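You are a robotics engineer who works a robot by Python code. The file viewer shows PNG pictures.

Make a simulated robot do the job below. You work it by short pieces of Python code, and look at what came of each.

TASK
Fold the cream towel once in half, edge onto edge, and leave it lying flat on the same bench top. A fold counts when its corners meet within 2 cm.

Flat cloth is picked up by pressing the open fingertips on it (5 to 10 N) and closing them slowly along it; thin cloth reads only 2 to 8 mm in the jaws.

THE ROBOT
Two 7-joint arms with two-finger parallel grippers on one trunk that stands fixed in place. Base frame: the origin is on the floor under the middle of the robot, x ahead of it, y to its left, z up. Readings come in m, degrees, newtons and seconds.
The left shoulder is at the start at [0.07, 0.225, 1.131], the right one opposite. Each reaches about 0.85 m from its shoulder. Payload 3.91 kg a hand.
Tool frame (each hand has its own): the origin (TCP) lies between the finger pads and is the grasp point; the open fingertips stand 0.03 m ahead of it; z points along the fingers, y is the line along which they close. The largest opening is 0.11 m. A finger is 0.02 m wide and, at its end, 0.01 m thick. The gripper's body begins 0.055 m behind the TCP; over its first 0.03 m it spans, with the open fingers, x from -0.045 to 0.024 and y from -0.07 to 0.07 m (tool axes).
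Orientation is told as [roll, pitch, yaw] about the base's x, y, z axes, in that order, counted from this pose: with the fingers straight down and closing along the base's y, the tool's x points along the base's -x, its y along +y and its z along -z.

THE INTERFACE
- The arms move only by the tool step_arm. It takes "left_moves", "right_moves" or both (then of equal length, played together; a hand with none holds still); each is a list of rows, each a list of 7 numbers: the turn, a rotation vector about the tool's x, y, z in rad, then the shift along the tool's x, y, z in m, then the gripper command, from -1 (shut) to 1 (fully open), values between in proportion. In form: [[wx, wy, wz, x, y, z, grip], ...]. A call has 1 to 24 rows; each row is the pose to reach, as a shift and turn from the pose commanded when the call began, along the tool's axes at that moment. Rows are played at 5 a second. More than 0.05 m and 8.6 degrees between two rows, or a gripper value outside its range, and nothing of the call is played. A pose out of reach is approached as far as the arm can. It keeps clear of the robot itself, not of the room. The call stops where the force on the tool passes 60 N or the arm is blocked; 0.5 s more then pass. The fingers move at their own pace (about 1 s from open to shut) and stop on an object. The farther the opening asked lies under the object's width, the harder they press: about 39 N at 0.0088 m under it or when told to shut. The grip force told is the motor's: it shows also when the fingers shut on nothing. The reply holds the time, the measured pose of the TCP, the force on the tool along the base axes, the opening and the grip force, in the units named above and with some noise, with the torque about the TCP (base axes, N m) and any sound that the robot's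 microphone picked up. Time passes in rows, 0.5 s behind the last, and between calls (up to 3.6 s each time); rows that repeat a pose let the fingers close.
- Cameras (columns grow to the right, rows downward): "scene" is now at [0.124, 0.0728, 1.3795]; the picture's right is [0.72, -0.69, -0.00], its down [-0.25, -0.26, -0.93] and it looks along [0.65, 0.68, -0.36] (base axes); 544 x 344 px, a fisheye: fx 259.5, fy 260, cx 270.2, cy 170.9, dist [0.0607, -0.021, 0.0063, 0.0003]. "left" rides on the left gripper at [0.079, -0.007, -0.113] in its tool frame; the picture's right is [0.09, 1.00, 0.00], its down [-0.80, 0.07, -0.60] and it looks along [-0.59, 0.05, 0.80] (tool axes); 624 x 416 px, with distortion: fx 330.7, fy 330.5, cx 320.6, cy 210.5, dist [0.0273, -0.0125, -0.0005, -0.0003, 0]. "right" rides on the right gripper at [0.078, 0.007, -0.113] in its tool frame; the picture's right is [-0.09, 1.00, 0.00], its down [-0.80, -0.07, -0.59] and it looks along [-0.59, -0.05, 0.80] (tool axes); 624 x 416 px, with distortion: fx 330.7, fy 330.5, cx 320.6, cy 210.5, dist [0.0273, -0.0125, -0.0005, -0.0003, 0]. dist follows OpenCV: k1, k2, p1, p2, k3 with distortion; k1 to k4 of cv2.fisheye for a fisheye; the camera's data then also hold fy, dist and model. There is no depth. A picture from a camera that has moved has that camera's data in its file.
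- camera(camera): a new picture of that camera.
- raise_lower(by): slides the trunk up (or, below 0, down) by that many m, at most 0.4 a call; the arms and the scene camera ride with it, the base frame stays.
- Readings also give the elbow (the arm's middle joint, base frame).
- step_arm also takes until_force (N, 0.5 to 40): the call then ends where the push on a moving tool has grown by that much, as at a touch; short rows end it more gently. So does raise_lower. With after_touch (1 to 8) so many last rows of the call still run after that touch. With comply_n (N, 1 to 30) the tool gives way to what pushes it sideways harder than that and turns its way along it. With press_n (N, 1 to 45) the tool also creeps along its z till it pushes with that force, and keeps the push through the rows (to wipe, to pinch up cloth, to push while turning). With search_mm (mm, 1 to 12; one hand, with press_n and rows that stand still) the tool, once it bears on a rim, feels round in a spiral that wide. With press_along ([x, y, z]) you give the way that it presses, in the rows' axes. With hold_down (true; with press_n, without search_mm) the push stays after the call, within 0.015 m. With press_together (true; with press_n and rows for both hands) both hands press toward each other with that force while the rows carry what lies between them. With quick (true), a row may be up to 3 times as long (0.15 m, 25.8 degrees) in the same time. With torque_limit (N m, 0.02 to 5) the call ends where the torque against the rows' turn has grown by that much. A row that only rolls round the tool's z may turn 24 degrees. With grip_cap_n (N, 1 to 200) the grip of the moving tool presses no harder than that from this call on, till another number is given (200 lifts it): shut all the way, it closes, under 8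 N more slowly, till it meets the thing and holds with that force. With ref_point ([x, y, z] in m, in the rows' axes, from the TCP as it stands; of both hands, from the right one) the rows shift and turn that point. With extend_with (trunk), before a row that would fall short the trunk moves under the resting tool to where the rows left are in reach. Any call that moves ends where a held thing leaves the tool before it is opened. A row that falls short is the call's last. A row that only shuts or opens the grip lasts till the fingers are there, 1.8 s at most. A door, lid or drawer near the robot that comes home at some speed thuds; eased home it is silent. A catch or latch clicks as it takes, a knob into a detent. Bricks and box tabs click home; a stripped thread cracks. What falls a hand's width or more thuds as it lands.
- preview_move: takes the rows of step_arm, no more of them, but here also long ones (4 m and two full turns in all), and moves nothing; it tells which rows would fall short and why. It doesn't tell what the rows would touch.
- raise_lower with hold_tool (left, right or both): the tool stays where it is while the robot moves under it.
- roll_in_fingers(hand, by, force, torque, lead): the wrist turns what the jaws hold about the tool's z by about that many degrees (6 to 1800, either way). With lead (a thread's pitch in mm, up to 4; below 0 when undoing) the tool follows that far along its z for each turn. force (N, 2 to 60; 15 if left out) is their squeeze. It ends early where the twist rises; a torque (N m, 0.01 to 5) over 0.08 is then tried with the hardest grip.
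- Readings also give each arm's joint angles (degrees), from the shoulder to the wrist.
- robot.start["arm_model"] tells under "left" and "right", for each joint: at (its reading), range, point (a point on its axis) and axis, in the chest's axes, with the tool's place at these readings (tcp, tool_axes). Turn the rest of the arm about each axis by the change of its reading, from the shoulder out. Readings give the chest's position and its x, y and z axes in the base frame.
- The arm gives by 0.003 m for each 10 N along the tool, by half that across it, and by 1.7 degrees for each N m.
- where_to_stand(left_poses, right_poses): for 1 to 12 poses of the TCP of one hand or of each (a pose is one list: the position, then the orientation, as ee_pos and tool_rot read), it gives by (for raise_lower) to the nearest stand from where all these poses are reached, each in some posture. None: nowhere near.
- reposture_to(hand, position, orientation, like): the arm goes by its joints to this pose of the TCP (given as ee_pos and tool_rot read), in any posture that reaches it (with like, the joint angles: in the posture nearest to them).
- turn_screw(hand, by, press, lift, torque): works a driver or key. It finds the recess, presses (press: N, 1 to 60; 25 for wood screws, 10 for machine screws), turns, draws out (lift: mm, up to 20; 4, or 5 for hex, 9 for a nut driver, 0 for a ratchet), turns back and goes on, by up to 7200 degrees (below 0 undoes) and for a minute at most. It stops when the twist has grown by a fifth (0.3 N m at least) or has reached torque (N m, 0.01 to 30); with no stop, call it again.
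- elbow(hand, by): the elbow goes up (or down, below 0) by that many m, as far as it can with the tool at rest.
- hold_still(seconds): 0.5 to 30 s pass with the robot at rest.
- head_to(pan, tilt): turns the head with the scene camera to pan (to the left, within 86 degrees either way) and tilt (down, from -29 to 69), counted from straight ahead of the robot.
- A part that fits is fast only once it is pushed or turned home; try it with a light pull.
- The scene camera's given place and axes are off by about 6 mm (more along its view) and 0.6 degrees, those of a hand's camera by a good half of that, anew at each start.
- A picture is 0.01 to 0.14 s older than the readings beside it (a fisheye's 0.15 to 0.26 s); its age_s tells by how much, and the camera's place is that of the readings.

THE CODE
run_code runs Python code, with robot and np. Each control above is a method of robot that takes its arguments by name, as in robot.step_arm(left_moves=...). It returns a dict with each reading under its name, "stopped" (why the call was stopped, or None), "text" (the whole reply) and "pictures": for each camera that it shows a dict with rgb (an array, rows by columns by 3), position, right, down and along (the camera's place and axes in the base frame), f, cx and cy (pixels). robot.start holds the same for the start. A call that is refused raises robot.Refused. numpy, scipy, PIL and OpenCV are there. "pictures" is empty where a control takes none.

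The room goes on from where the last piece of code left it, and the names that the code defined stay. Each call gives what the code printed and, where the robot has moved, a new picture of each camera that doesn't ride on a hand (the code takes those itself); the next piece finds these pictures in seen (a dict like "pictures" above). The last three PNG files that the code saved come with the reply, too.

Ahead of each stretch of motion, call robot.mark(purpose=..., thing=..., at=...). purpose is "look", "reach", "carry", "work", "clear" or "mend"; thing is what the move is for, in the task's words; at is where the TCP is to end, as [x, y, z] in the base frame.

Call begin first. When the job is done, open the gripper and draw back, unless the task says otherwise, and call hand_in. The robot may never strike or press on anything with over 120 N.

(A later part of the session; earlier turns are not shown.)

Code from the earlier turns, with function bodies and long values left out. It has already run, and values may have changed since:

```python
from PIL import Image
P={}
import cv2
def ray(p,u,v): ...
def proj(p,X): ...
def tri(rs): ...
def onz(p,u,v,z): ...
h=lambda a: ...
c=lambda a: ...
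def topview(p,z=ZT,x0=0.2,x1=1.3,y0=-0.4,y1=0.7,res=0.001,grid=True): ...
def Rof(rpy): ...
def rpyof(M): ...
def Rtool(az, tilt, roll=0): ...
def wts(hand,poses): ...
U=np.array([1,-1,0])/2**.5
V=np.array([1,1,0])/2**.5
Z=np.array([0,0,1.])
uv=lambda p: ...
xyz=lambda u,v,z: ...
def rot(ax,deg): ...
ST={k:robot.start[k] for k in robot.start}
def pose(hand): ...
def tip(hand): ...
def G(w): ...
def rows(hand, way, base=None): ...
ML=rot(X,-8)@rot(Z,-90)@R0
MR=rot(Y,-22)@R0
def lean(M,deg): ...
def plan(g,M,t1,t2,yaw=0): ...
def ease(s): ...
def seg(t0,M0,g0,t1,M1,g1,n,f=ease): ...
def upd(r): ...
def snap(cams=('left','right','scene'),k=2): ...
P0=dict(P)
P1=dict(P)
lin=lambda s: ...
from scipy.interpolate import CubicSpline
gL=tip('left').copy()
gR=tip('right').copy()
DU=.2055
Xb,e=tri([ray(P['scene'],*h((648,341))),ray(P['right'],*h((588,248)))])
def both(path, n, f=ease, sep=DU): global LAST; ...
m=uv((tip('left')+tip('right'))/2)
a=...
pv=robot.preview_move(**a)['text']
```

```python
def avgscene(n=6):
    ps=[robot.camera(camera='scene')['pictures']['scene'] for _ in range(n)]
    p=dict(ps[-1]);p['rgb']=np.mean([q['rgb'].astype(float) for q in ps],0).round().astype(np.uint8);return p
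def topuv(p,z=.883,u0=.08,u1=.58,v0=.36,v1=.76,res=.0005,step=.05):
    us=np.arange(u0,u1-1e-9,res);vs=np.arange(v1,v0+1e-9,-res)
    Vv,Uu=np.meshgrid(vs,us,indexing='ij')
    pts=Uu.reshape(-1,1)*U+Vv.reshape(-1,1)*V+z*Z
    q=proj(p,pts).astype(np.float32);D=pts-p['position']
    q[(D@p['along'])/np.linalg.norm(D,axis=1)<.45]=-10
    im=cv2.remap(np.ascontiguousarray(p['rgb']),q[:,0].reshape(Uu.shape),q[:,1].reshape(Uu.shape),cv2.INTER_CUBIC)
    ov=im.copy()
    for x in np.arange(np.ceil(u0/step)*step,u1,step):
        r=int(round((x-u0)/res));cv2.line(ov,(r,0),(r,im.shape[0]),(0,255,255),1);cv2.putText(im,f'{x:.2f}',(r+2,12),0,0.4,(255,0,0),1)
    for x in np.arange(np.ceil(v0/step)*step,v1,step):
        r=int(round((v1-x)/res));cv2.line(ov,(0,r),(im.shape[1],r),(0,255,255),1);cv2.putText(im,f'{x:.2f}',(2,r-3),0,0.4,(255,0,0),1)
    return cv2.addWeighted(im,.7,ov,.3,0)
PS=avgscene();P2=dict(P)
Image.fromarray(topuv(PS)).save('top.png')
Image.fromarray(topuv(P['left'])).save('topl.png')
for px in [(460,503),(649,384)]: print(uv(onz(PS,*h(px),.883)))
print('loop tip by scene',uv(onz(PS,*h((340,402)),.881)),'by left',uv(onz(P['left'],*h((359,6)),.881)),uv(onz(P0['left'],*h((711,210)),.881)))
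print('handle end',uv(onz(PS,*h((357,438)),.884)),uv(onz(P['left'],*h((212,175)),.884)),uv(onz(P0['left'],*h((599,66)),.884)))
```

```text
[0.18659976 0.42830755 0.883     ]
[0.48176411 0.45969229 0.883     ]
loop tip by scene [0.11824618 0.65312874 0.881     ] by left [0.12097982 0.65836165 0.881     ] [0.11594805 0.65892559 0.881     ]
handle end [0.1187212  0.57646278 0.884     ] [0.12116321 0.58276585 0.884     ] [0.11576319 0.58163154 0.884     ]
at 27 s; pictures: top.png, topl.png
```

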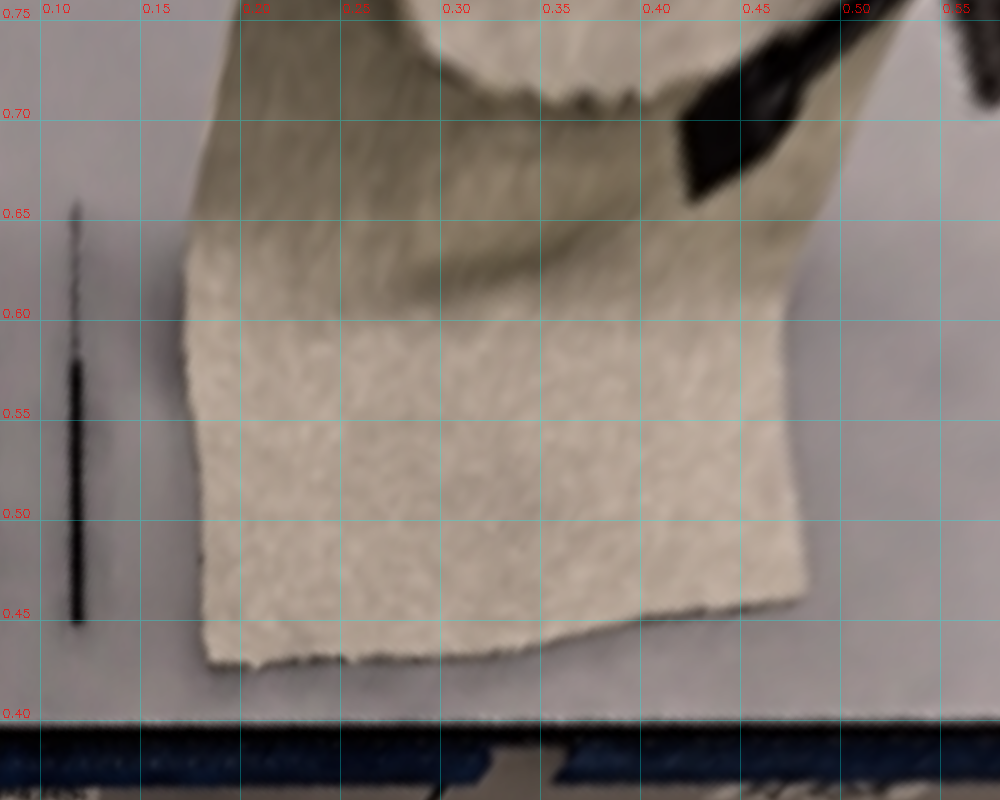

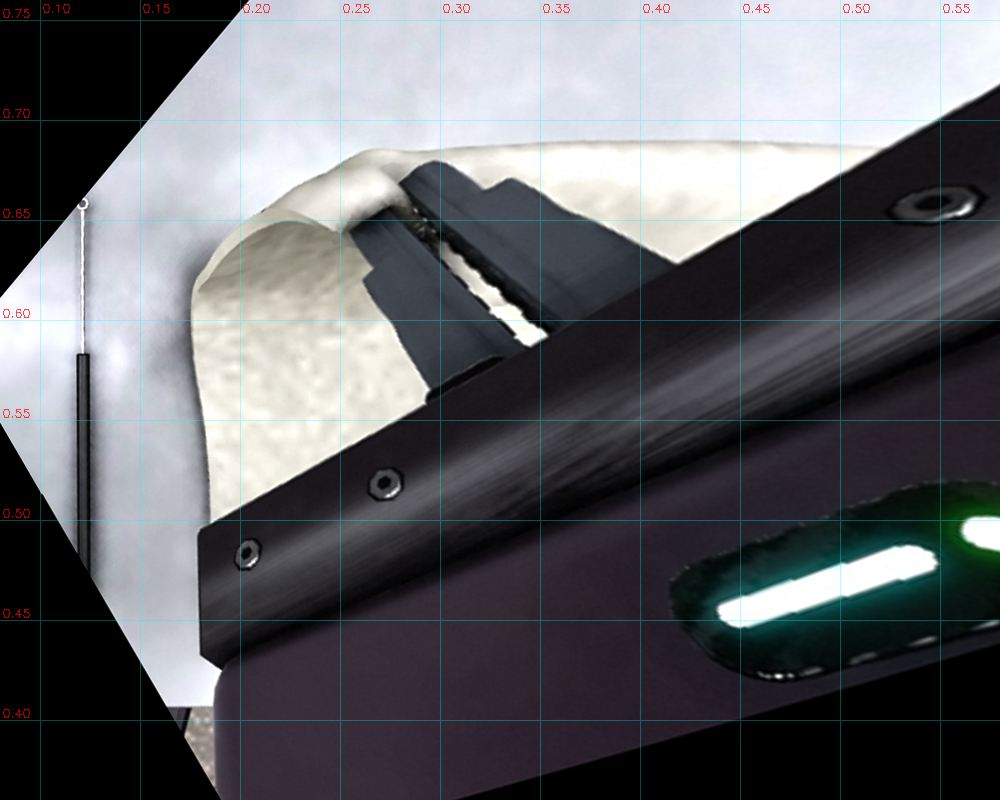

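```python
def path1(hand,M,knots,n,f=ease,g=-1):
    # knots: u,v,z,lean,yaw ; spline at even knot spacing
    K=np.array(knots,float);cs=CubicSpline(np.linspace(0,1,len(K)),K,bc_type='natural')
    w=[]
    for i in range(1,n+1):
        u,v,z,t,y=cs(f(i/n));w.append((xyz(u,v,z),lean(rot(Z,y)@M,t),g))
    return w
l=uv(tip('left'));r_=uv(tip('right'))
wl=path1('left',ML,[(*l,35,0),(.219,.578,.980,24,2),(.226,.527,.942,11,4),(.2312,.484,.902,0,6)],20)
wr=path1('right',MR,[(*r_,35,0),(.426,.598,.978,24,2),(.431,.556,.941,11,4),(.4352,.5145,.904,0,6)],20)
print([round(np.linalg.norm(a[0]-b[0]),4) for a,b in zip(wl,wr)])
a=dict(left_moves=rows('left',wl),right_moves=rows('right',wr))
pv=robot.preview_move(**a)['text'];print(pv)
if pv.startswith('every row'):
    robot.mark(purpose='work',thing='fold the cream towel edge onto edge',at=[float(x) for x in wl[-1][0]-.03*wl[-1][1][:,2]])
    r=upd(robot.step_arm(**a))
    snap()
```

```text
[np.float64(0.2083), np.float64(0.2083), np.float64(0.2082), np.float64(0.2081), np.float64(0.2081), np.float64(0.208), np.float64(0.208), np.float64(0.2079), np.float64(0.2078), np.float64(0.2076), np.float64(0.2073), np.float64(0.2071), np.float64(0.2069), np.float64(0.2067), np.float64(0.2066), np.float64(0.2065), np.float64(0.2064), np.float64(0.2063), np.float64(0.2063), np.float64(0.2063)]
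every row is in reach
t 32.0 stopped None
left tip [0.5068 0.177  0.9021] uv [0.2332 0.4835] rot [0.1, -8.1, -84.0] F [0.3, 0.6, 0.2] open 0.0043 gf 25.9 q [124.7, 39.0, -125.3, 101.2, -65.0, 26.6, 66.7]
right tip [0.6723 0.055  0.903 ] uv [0.4365 0.5143] rot [-0.1, -22.5, 6.0] F [-0.3, -0.2, -0.1] open 0.0045 gf 30.9 q [100.9, -6.9, -101.9, 46.0, -72.5, 0.3, 138.3]
at 32 s; pictures: scene, left.png, right.png, scene.png
```

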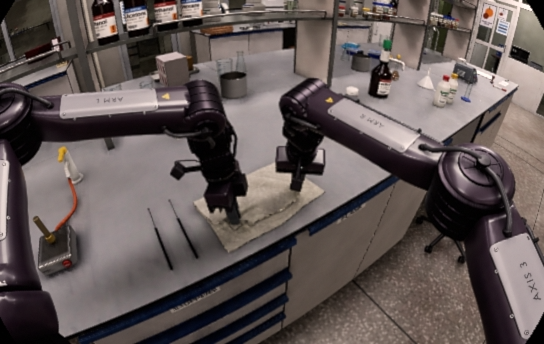

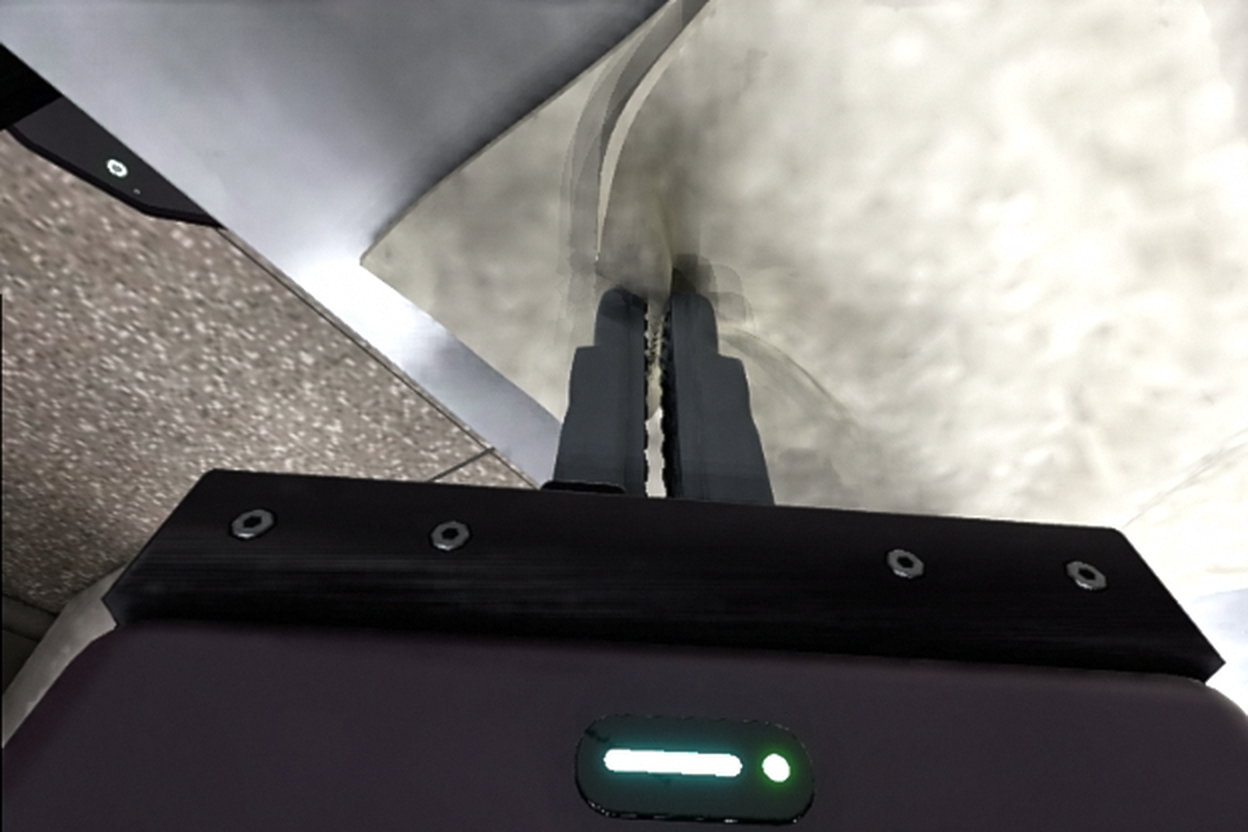

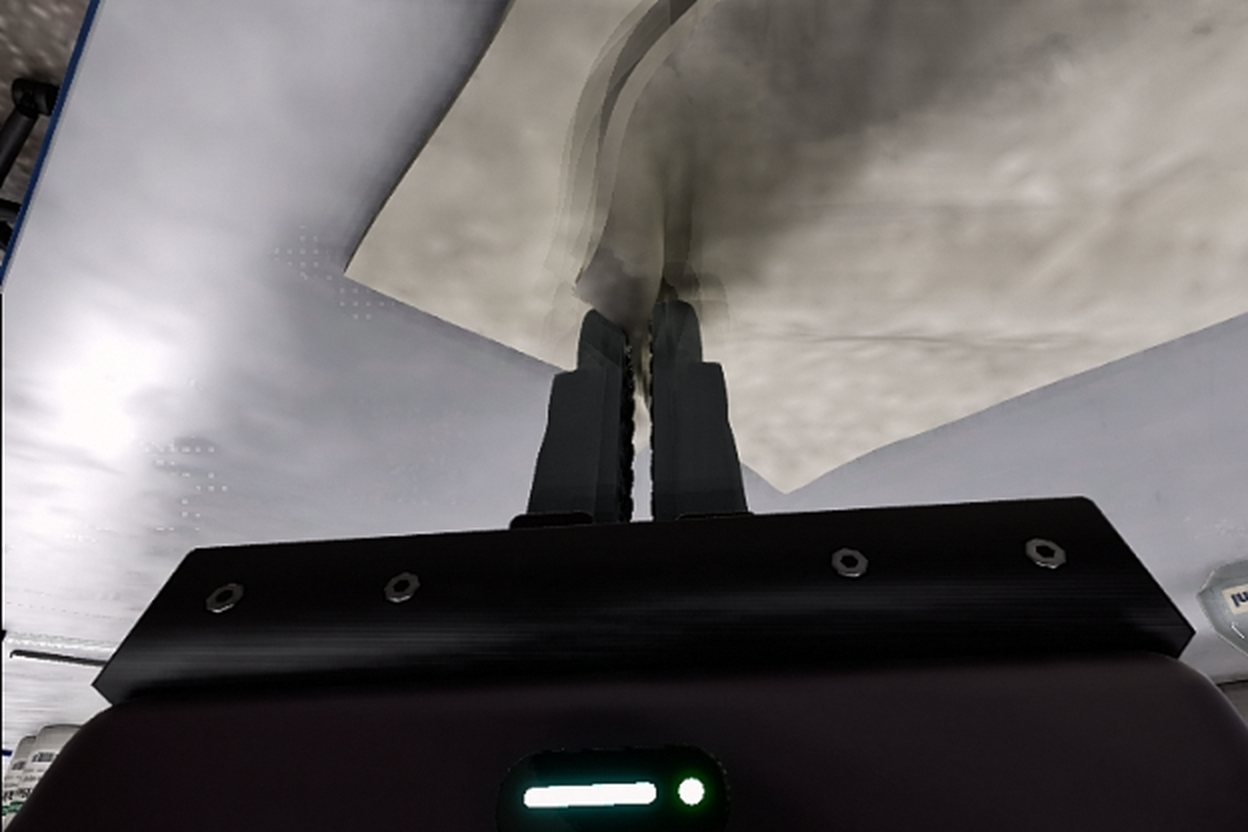

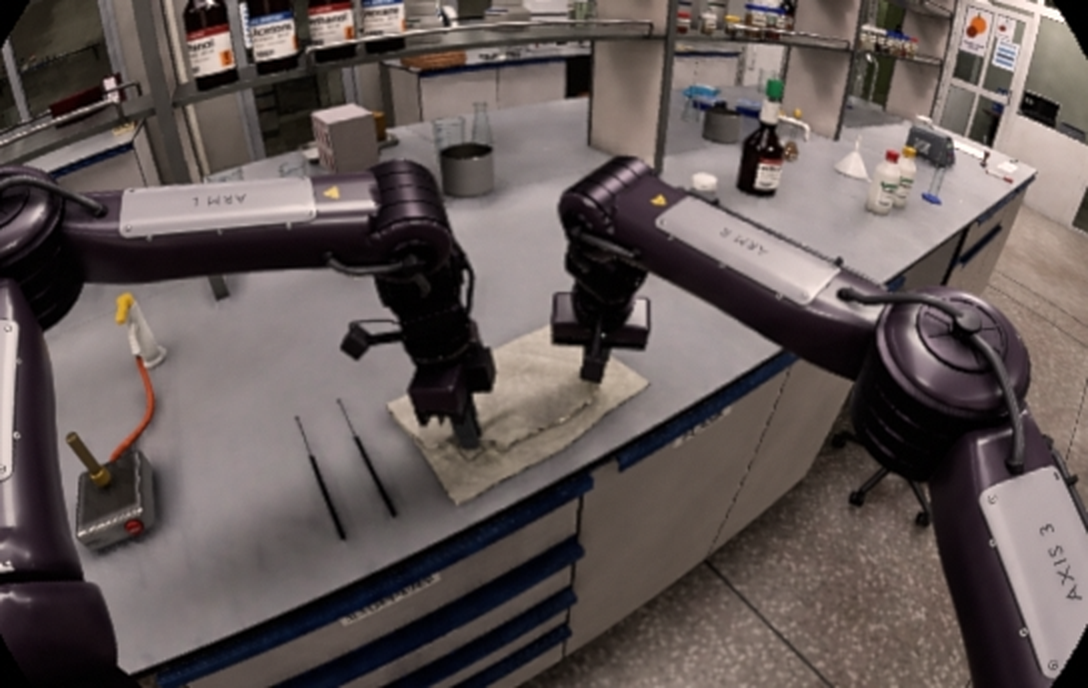

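```python
P3=dict(P)
for z in(.882,.884):
    bl=onz(P['left'],*h((360,264)),z);br=onz(P['right'],*h((344,274)),z)
    print(z,'laid',uv(bl).round(4),uv(br).round(4),'rel tip (hand yaw removed)',(rot(Z,-6)@(bl-tip('left'))).round(4),(rot(Z,-6)@(br-tip('right'))).round(4))
    ol=onz(P1['left'],*h((491,235)),z);orr=onz(P1['right'],*h((476,234)),z)
    print('   orig rel pinch',(ol-gL).round(4),(orr-gR).round(4))
PS=avgscene()
Image.fromarray(topuv(PS)).save('top.png')
Image.fromarray(PS['rgb']).crop((180,150,340,265)).resize((1120,805),Image.BICUBIC).save('scene.png')
```

```text
0.882 laid [0.1864 0.4257 0.882 ] [0.4902 0.4615 0.882 ] rel tip (hand yaw removed) [-0.0744  0.     -0.0201] [-0.0073 -0.075  -0.021 ]
   orig rel pinch [-0.0696  0.0054 -0.0026] [-0.0051 -0.0724 -0.0048]
0.884 laid [0.1859 0.4272 0.884 ] [0.4879 0.4608 0.884 ] rel tip (hand yaw removed) [-0.0735  0.0013 -0.0181] [-0.0092 -0.0737 -0.019 ]
   orig rel pinch [-0.0692  0.0066 -0.0006] [-0.0069 -0.0716 -0.0028]
at 32 s; pictures: top.png, scene.png
```

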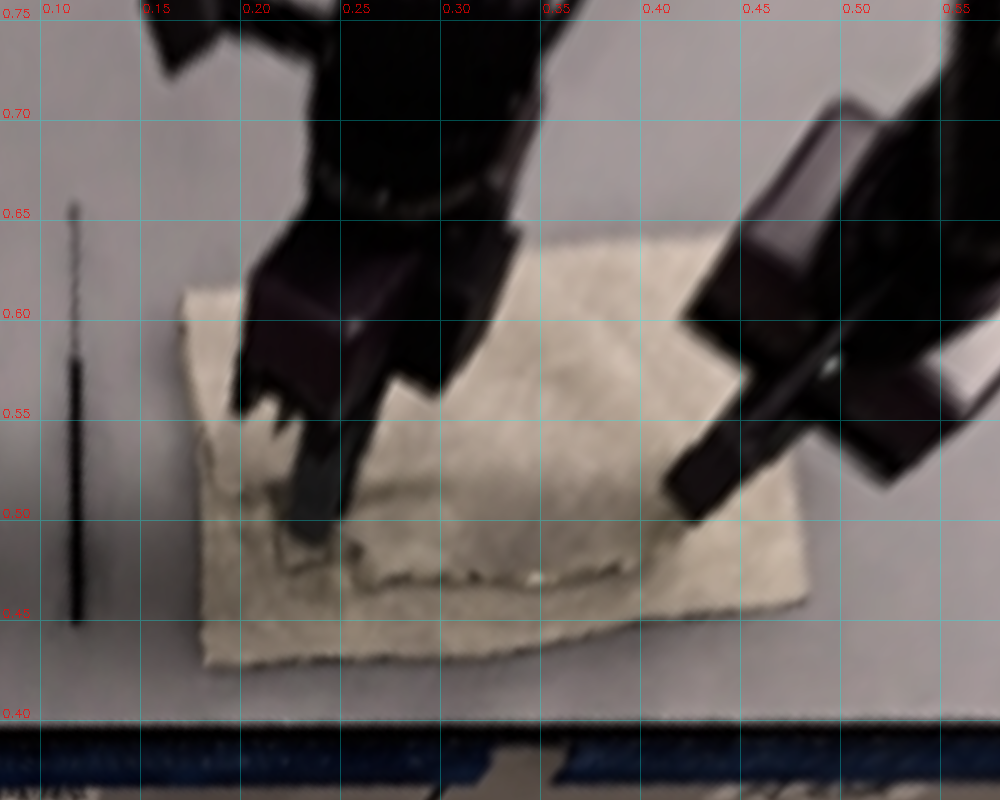

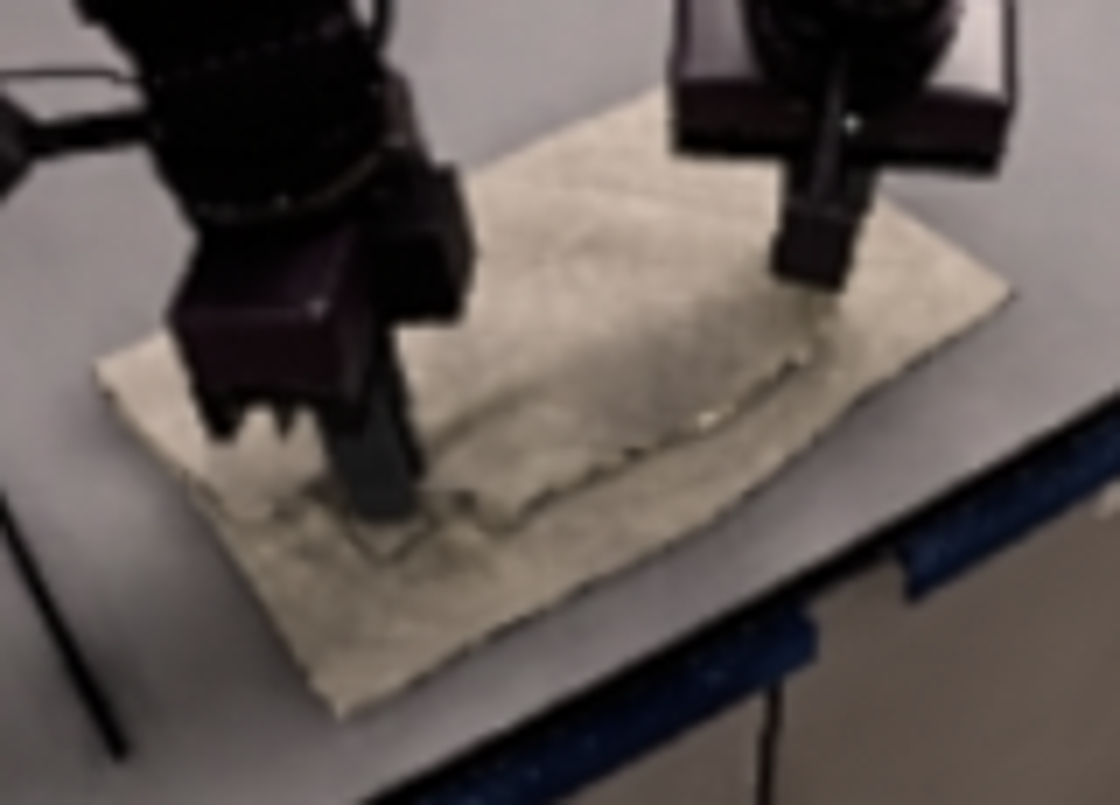

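```python
ML2=rot(Z,6)@ML;MR2=rot(Z,6)@MR
wl=path1('left',ML,[(*uv(tip('left')),0,6),(.2328,.4765,.895,0,6),(.2328,.4755,.8865,0,6)],6,lin)
wr=path1('right',MR,[(*uv(tip('right')),0,6),(.4372,.5105,.897,0,6),(.4372,.5095,.8885,0,6)],6,lin)
robot.mark(purpose='work',thing='set the corners of the cream towel on the lower corners',at=[float(x) for x in wl[-1][0]-.03*wl[-1][1][:,2]])
r=upd(robot.step_arm(left_moves=rows('left',wl),right_moves=rows('right',wr),until_force=3))
snap()
```

```text
t 33.9 stopped stopped in row 6 (right hand): the force on the tool changed by as much as was asked; the commanded pose now lies on the row's line, as far along as the tool got
left tip [0.5012 0.1719 0.8893] uv [0.2328 0.476 ] rot [0.1, -8.1, -84.0] F [0.0, -0.3, 0.9] open 0.0043 gf 25.7 q [123.1, 39.2, -125.0, 102.4, -64.0, 24.7, 67.9]
right tip [0.6678 0.0516 0.8927] uv [0.4358 0.5087] rot [0.0, -21.9, 5.9] F [0.5, -0.4, 1.8] open 0.0046 gf 31.6 q [99.8, -5.8, -101.7, 47.3, -72.2, -0.5, 138.5]
at 34 s; pictures: scene, left.png, right.png, scene.png
```

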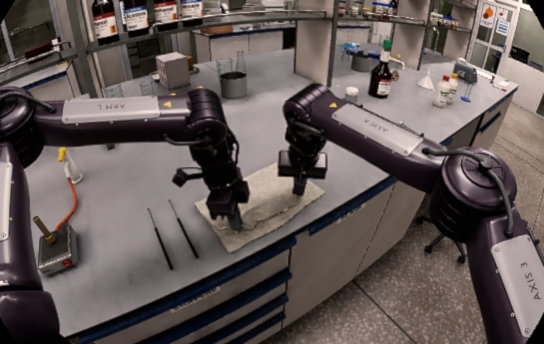

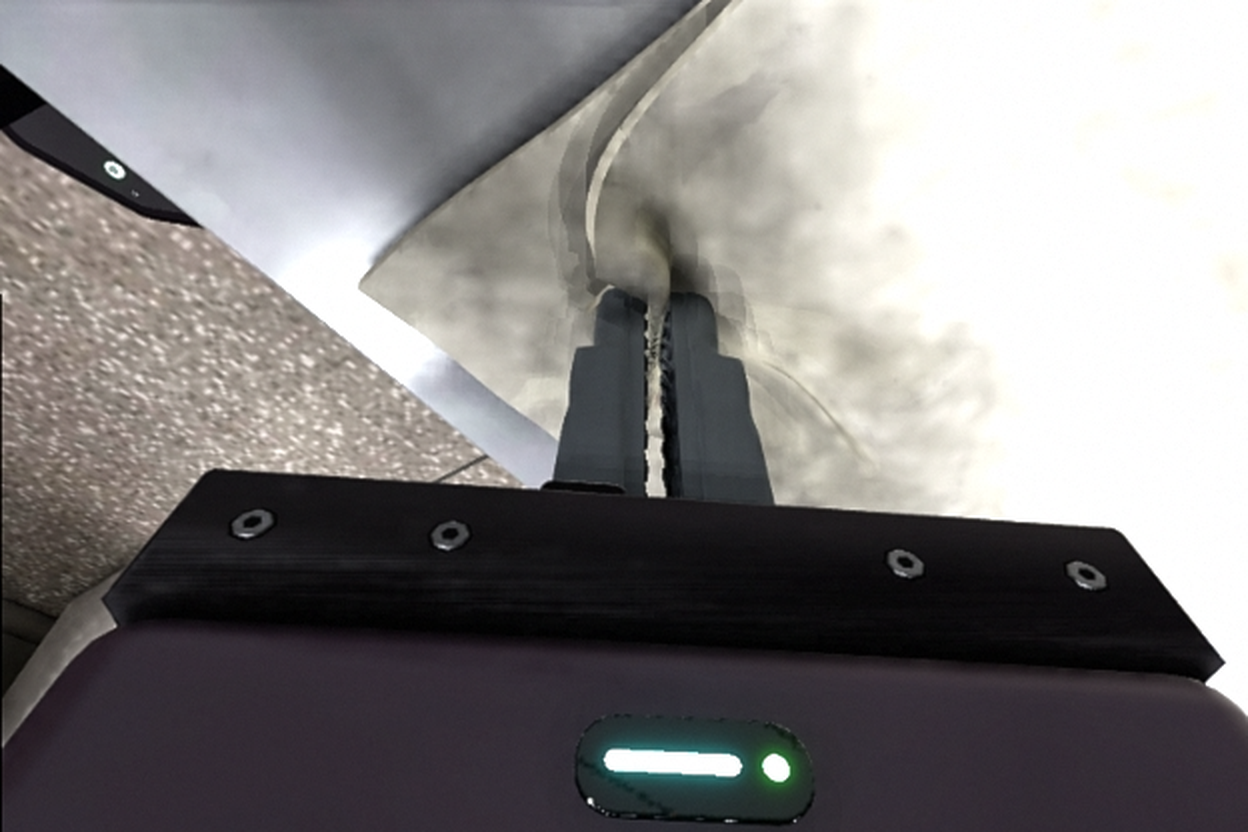

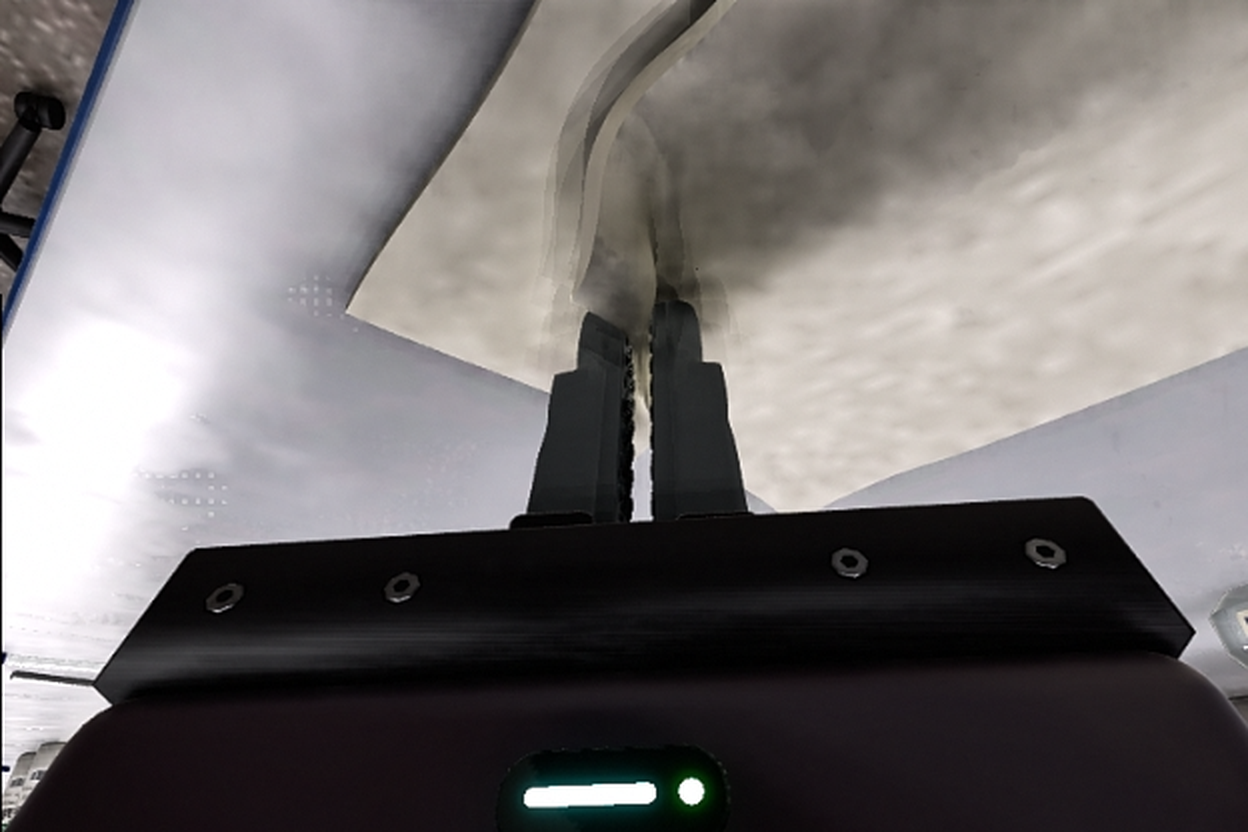

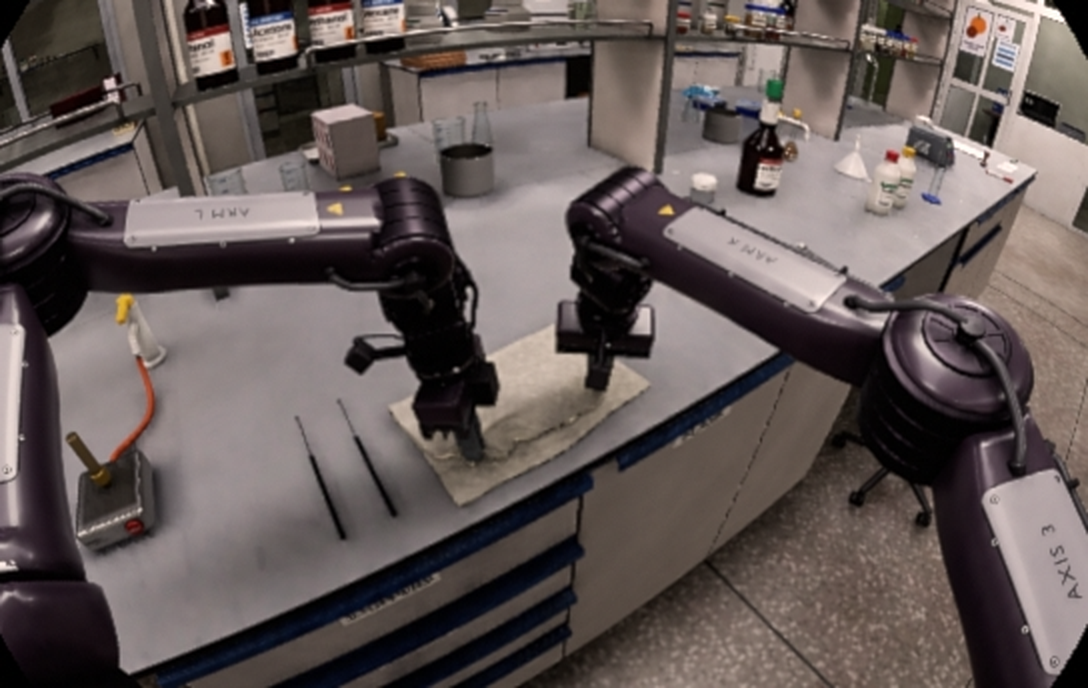

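```python
n=15
op=[[0,0,0,0,0,0,-1]]*2+[[0,0,0,0,-.0255*i/n,0,G(.0044+.051*i/n)] for i in range(1,n+1)]
op+=[op[-1]]
robot.mark(purpose='work',thing='spread the corners of the cream towel flat',at=[float(x) for x in np.array(ST['left_ee_pos'])-.0255*ML2[:,1]])
r=upd(robot.step_arm(left_moves=op,right_moves=op,press_n=2.5))
snap()
```

```text
t 38.0 stopped None
left tip [0.4758 0.1688 0.8879] uv [0.2171 0.4558] rot [0.2, -8.0, -84.0] F [0.5, -0.3, 2.2] open 0.0555 gf 0.2 q [123.6, 42.2, -123.9, 108.6, -64.6, 22.2, 71.0]
right tip [0.6719 0.0259 0.8884] uv [0.4568 0.4935] rot [0.5, -22.0, 6.0] F [-0.8, 1.7, 2.6] open 0.0553 gf 0.6 q [99.4, -0.7, -101.0, 52.0, -71.5, -1.7, 137.8]
at 38 s; pictures: scene, left.png, right.png, scene.png
```

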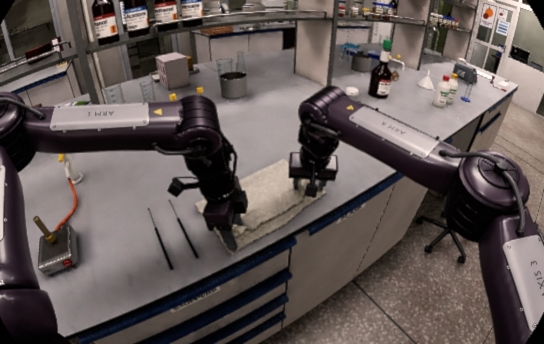

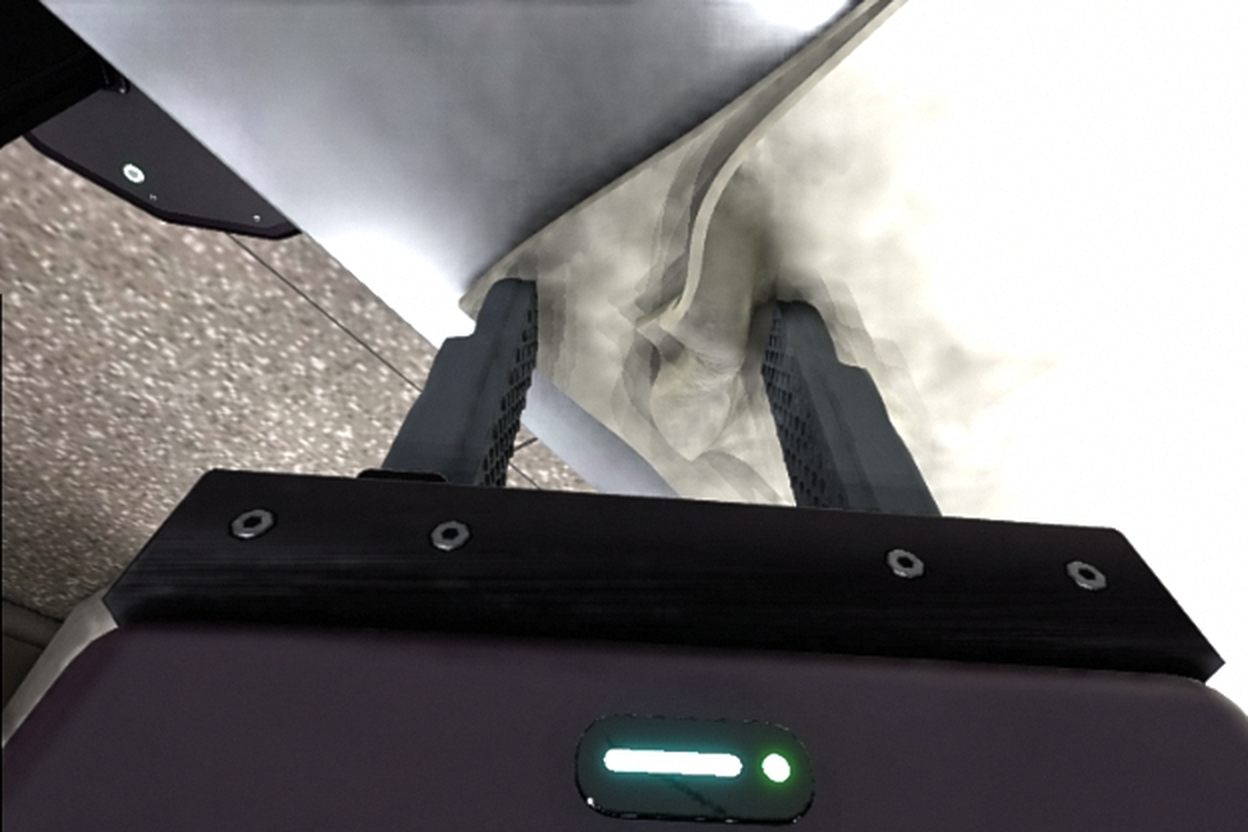

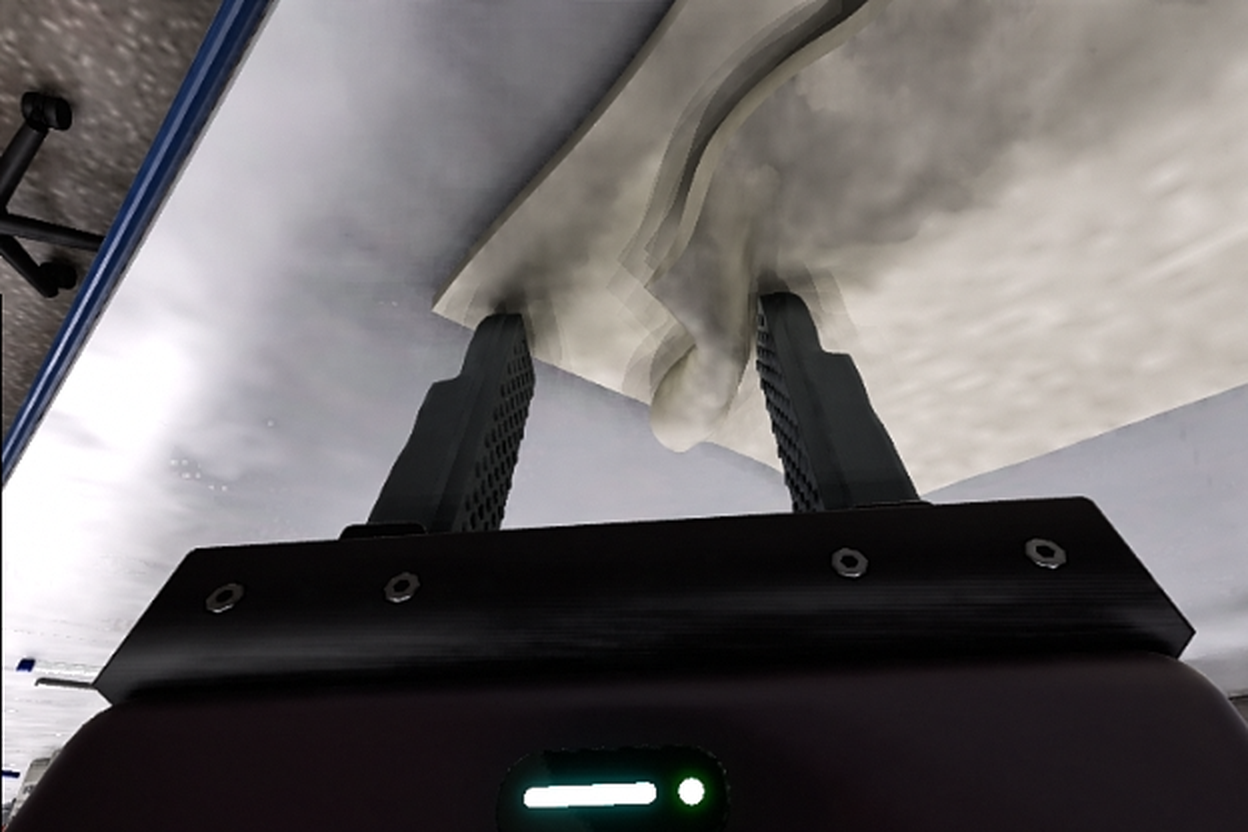

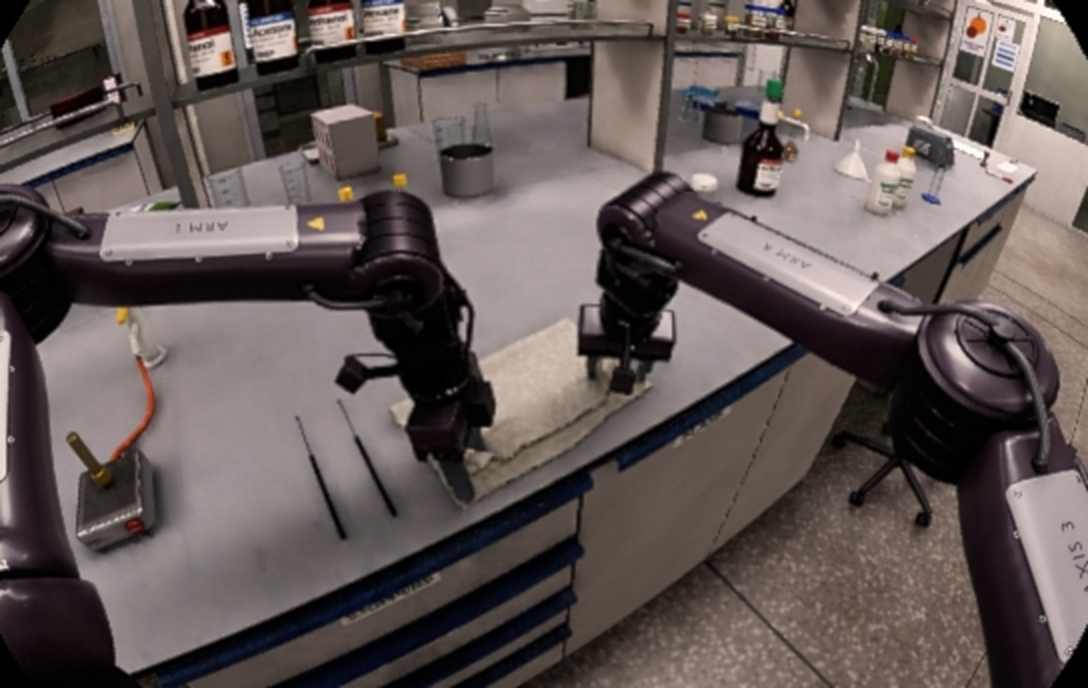

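```python
def avg(c,n=5):
    ps=[robot.camera(camera=c)['pictures'][c] for _ in range(n)]
    p=dict(ps[-1]);p['rgb']=np.mean([q['rgb'].astype(float) for q in ps],0).round().astype(np.uint8);return p
def crop(p,box,k,name,stretch=True):
    a=p['rgb'][box[1]:box[3],box[0]:box[2]].astype(float)
    if stretch:
        lo,hi=np.percentile(a,[8,99.5]);a=np.clip((a-lo)/(hi-lo),0,1)*255
    Image.fromarray(a.astype(np.uint8)).resize((a.shape[1]*k,a.shape[0]*k),Image.BICUBIC).save(name)
P4={c:avg(c) for c in('left','right','scene')}
crop(P4['left'],(210,30,450,260),4,'left.png');crop(P4['right'],(200,10,450,260),4,'right.png');crop(P4['scene'],(185,150,340,265),7,'scene.png')
for z in(.888,.893,.898):
    print(z,uv(onz(P4['left'],*h((641,326)),z)).round(4),uv(onz(P4['right'],*h((646,285)),z)).round(4))
print(uv(onz(P4['left'],*h((459,305)),.884)).round(4),uv(onz(P4['right'],*h((433,311)),.884)).round(4))
```

```text
0.888 [0.2146 0.4575 0.888 ] [0.4448 0.4831 0.888 ]
0.893 [0.2116 0.4596 0.893 ] [0.4413 0.4791 0.893 ]
0.898 [0.2086 0.4617 0.898 ] [0.4378 0.4751 0.898 ]
[0.1875 0.4228 0.884 ] [0.4895 0.4559 0.884 ]
at 38 s; pictures: left.png, right.png, scene.png
```

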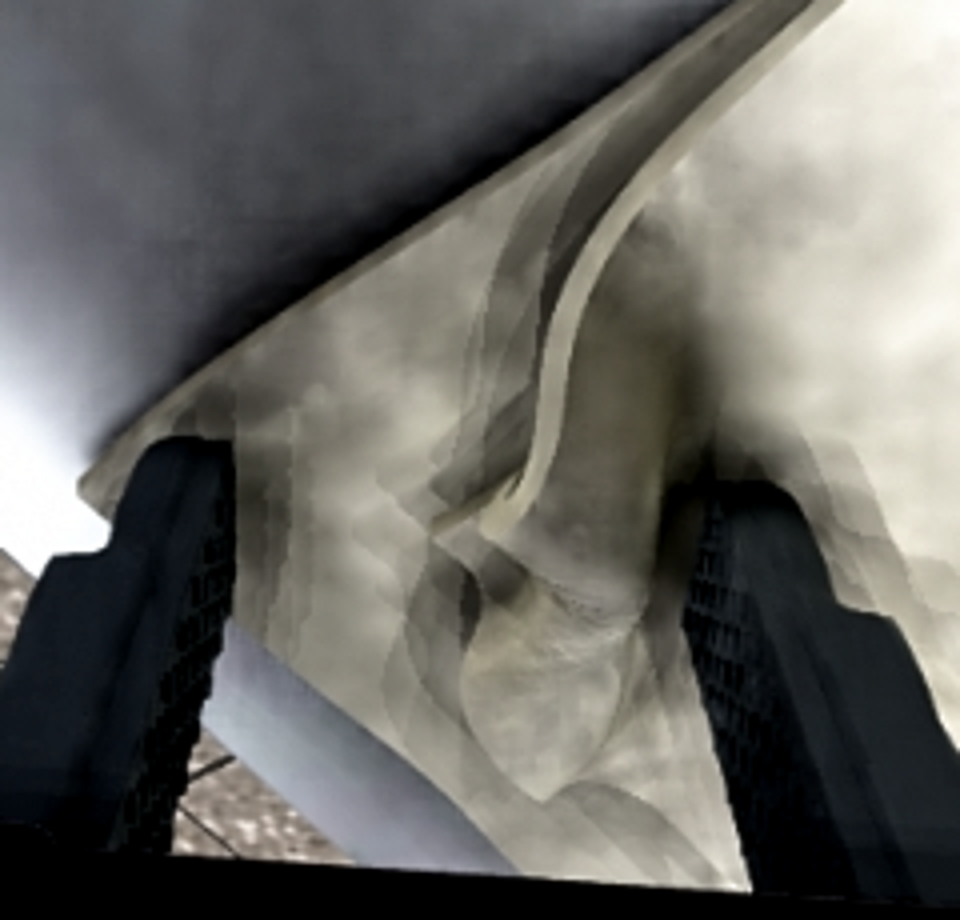

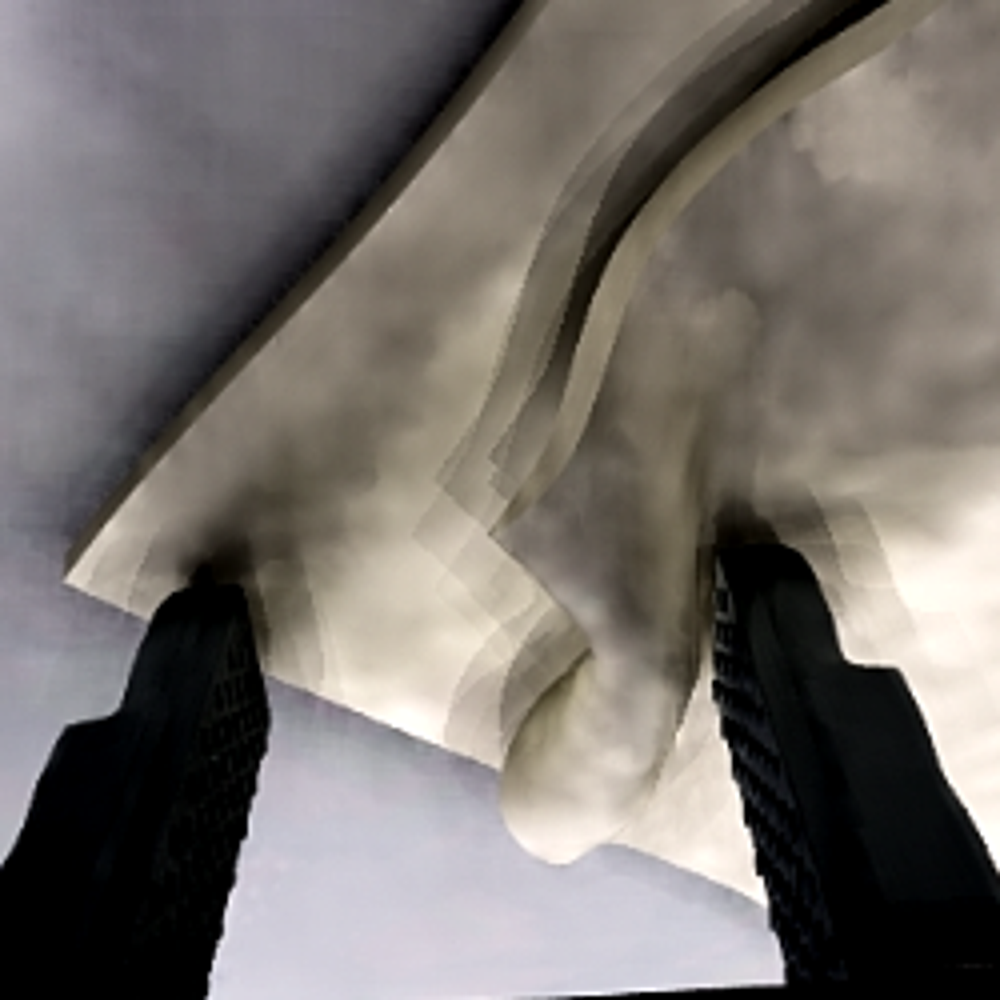

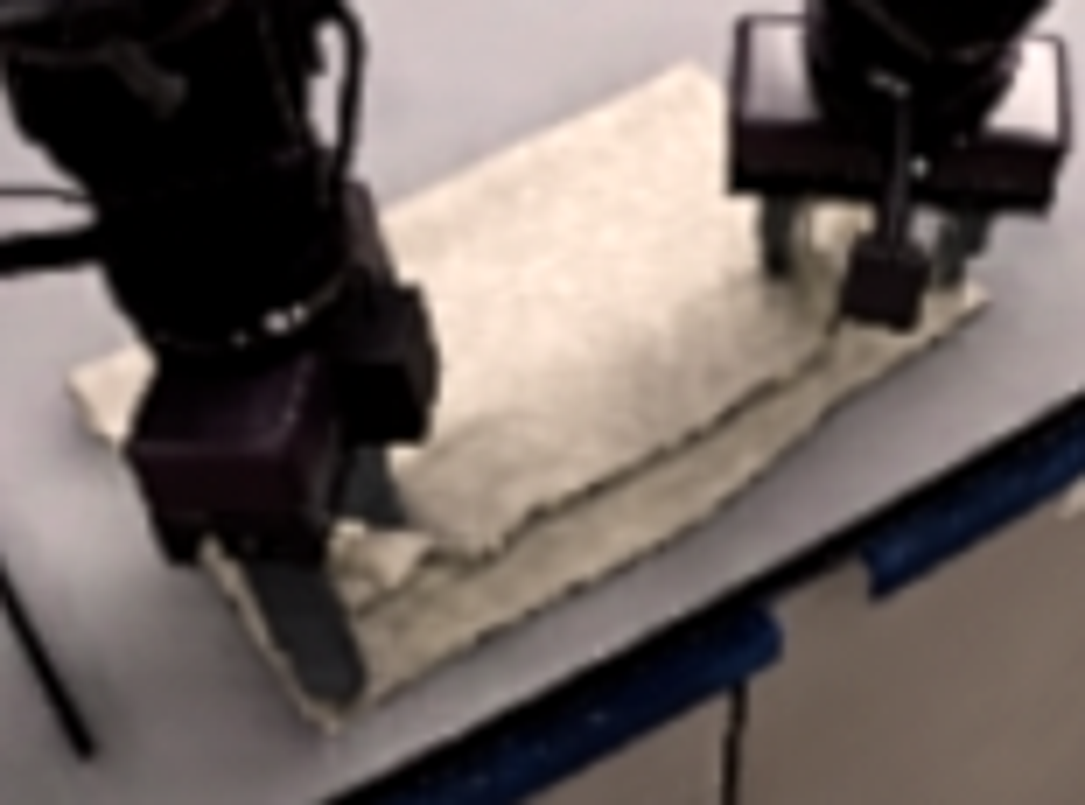

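```python
W1=.037
def hop(hand,M,d,hgt,w0,w1,n=7):
    t0=tip(hand);w=[]
    for i in range(1,n+1):
        s=i/n;sh=ease(max(0,(s-.28)/.72));up=np.sin(s*np.pi/2)
        sw=0 if s<.4 else (s-.3)/.7
        w.append((t0+M[:,1]*d*sh+Z*hgt*up,M,G(w0+(w1-w0)*sw)))
    return w
wl=hop('left',ML2,.032,.026,.0554,W1);wr=hop('right',MR2,.034,.026,.0554,W1)
a=dict(left_moves=rows('left',wl),right_moves=rows('right',wr))
pv=robot.preview_move(**a)['text'];print(pv)
if pv.startswith('every row'):
    robot.mark(purpose='mend',thing='gathered top corners of the cream towel',at=[float(x) for x in wl[-1][0]-.03*ML2[:,2]])
    r=upd(robot.step_arm(**a))
    P5={c:avg(c) for c in('left','right','scene')}
    crop(P5['left'],(150,10,450,250),4,'left.png');crop(P5['right'],(150,10,450,250),4,'right.png');crop(P5['scene'],(185,150,340,265),7,'scene.png')
```

```text
every row is in reach
t 39.8 stopped None
left tip [0.5075 0.1713 0.9108] uv [0.2378 0.48  ] rot [-0.6, -7.7, -84.1] F [0.5, -1.3, 0.2] open 0.0369 gf 0.0 q [124.2, 38.1, -123.1, 99.8, -67.5, 27.6, 66.2]
right tip [0.6697 0.061  0.9131] uv [0.4304 0.5167] rot [-0.6, -21.6, 6.0] F [0.3, 0.2, -0.8] open 0.0369 gf 0.1 q [101.4, -9.7, -100.7, 41.5, -75.2, 0.9, 136.7]
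at 40 s; pictures: scene, left.png, right.png, scene.png
```

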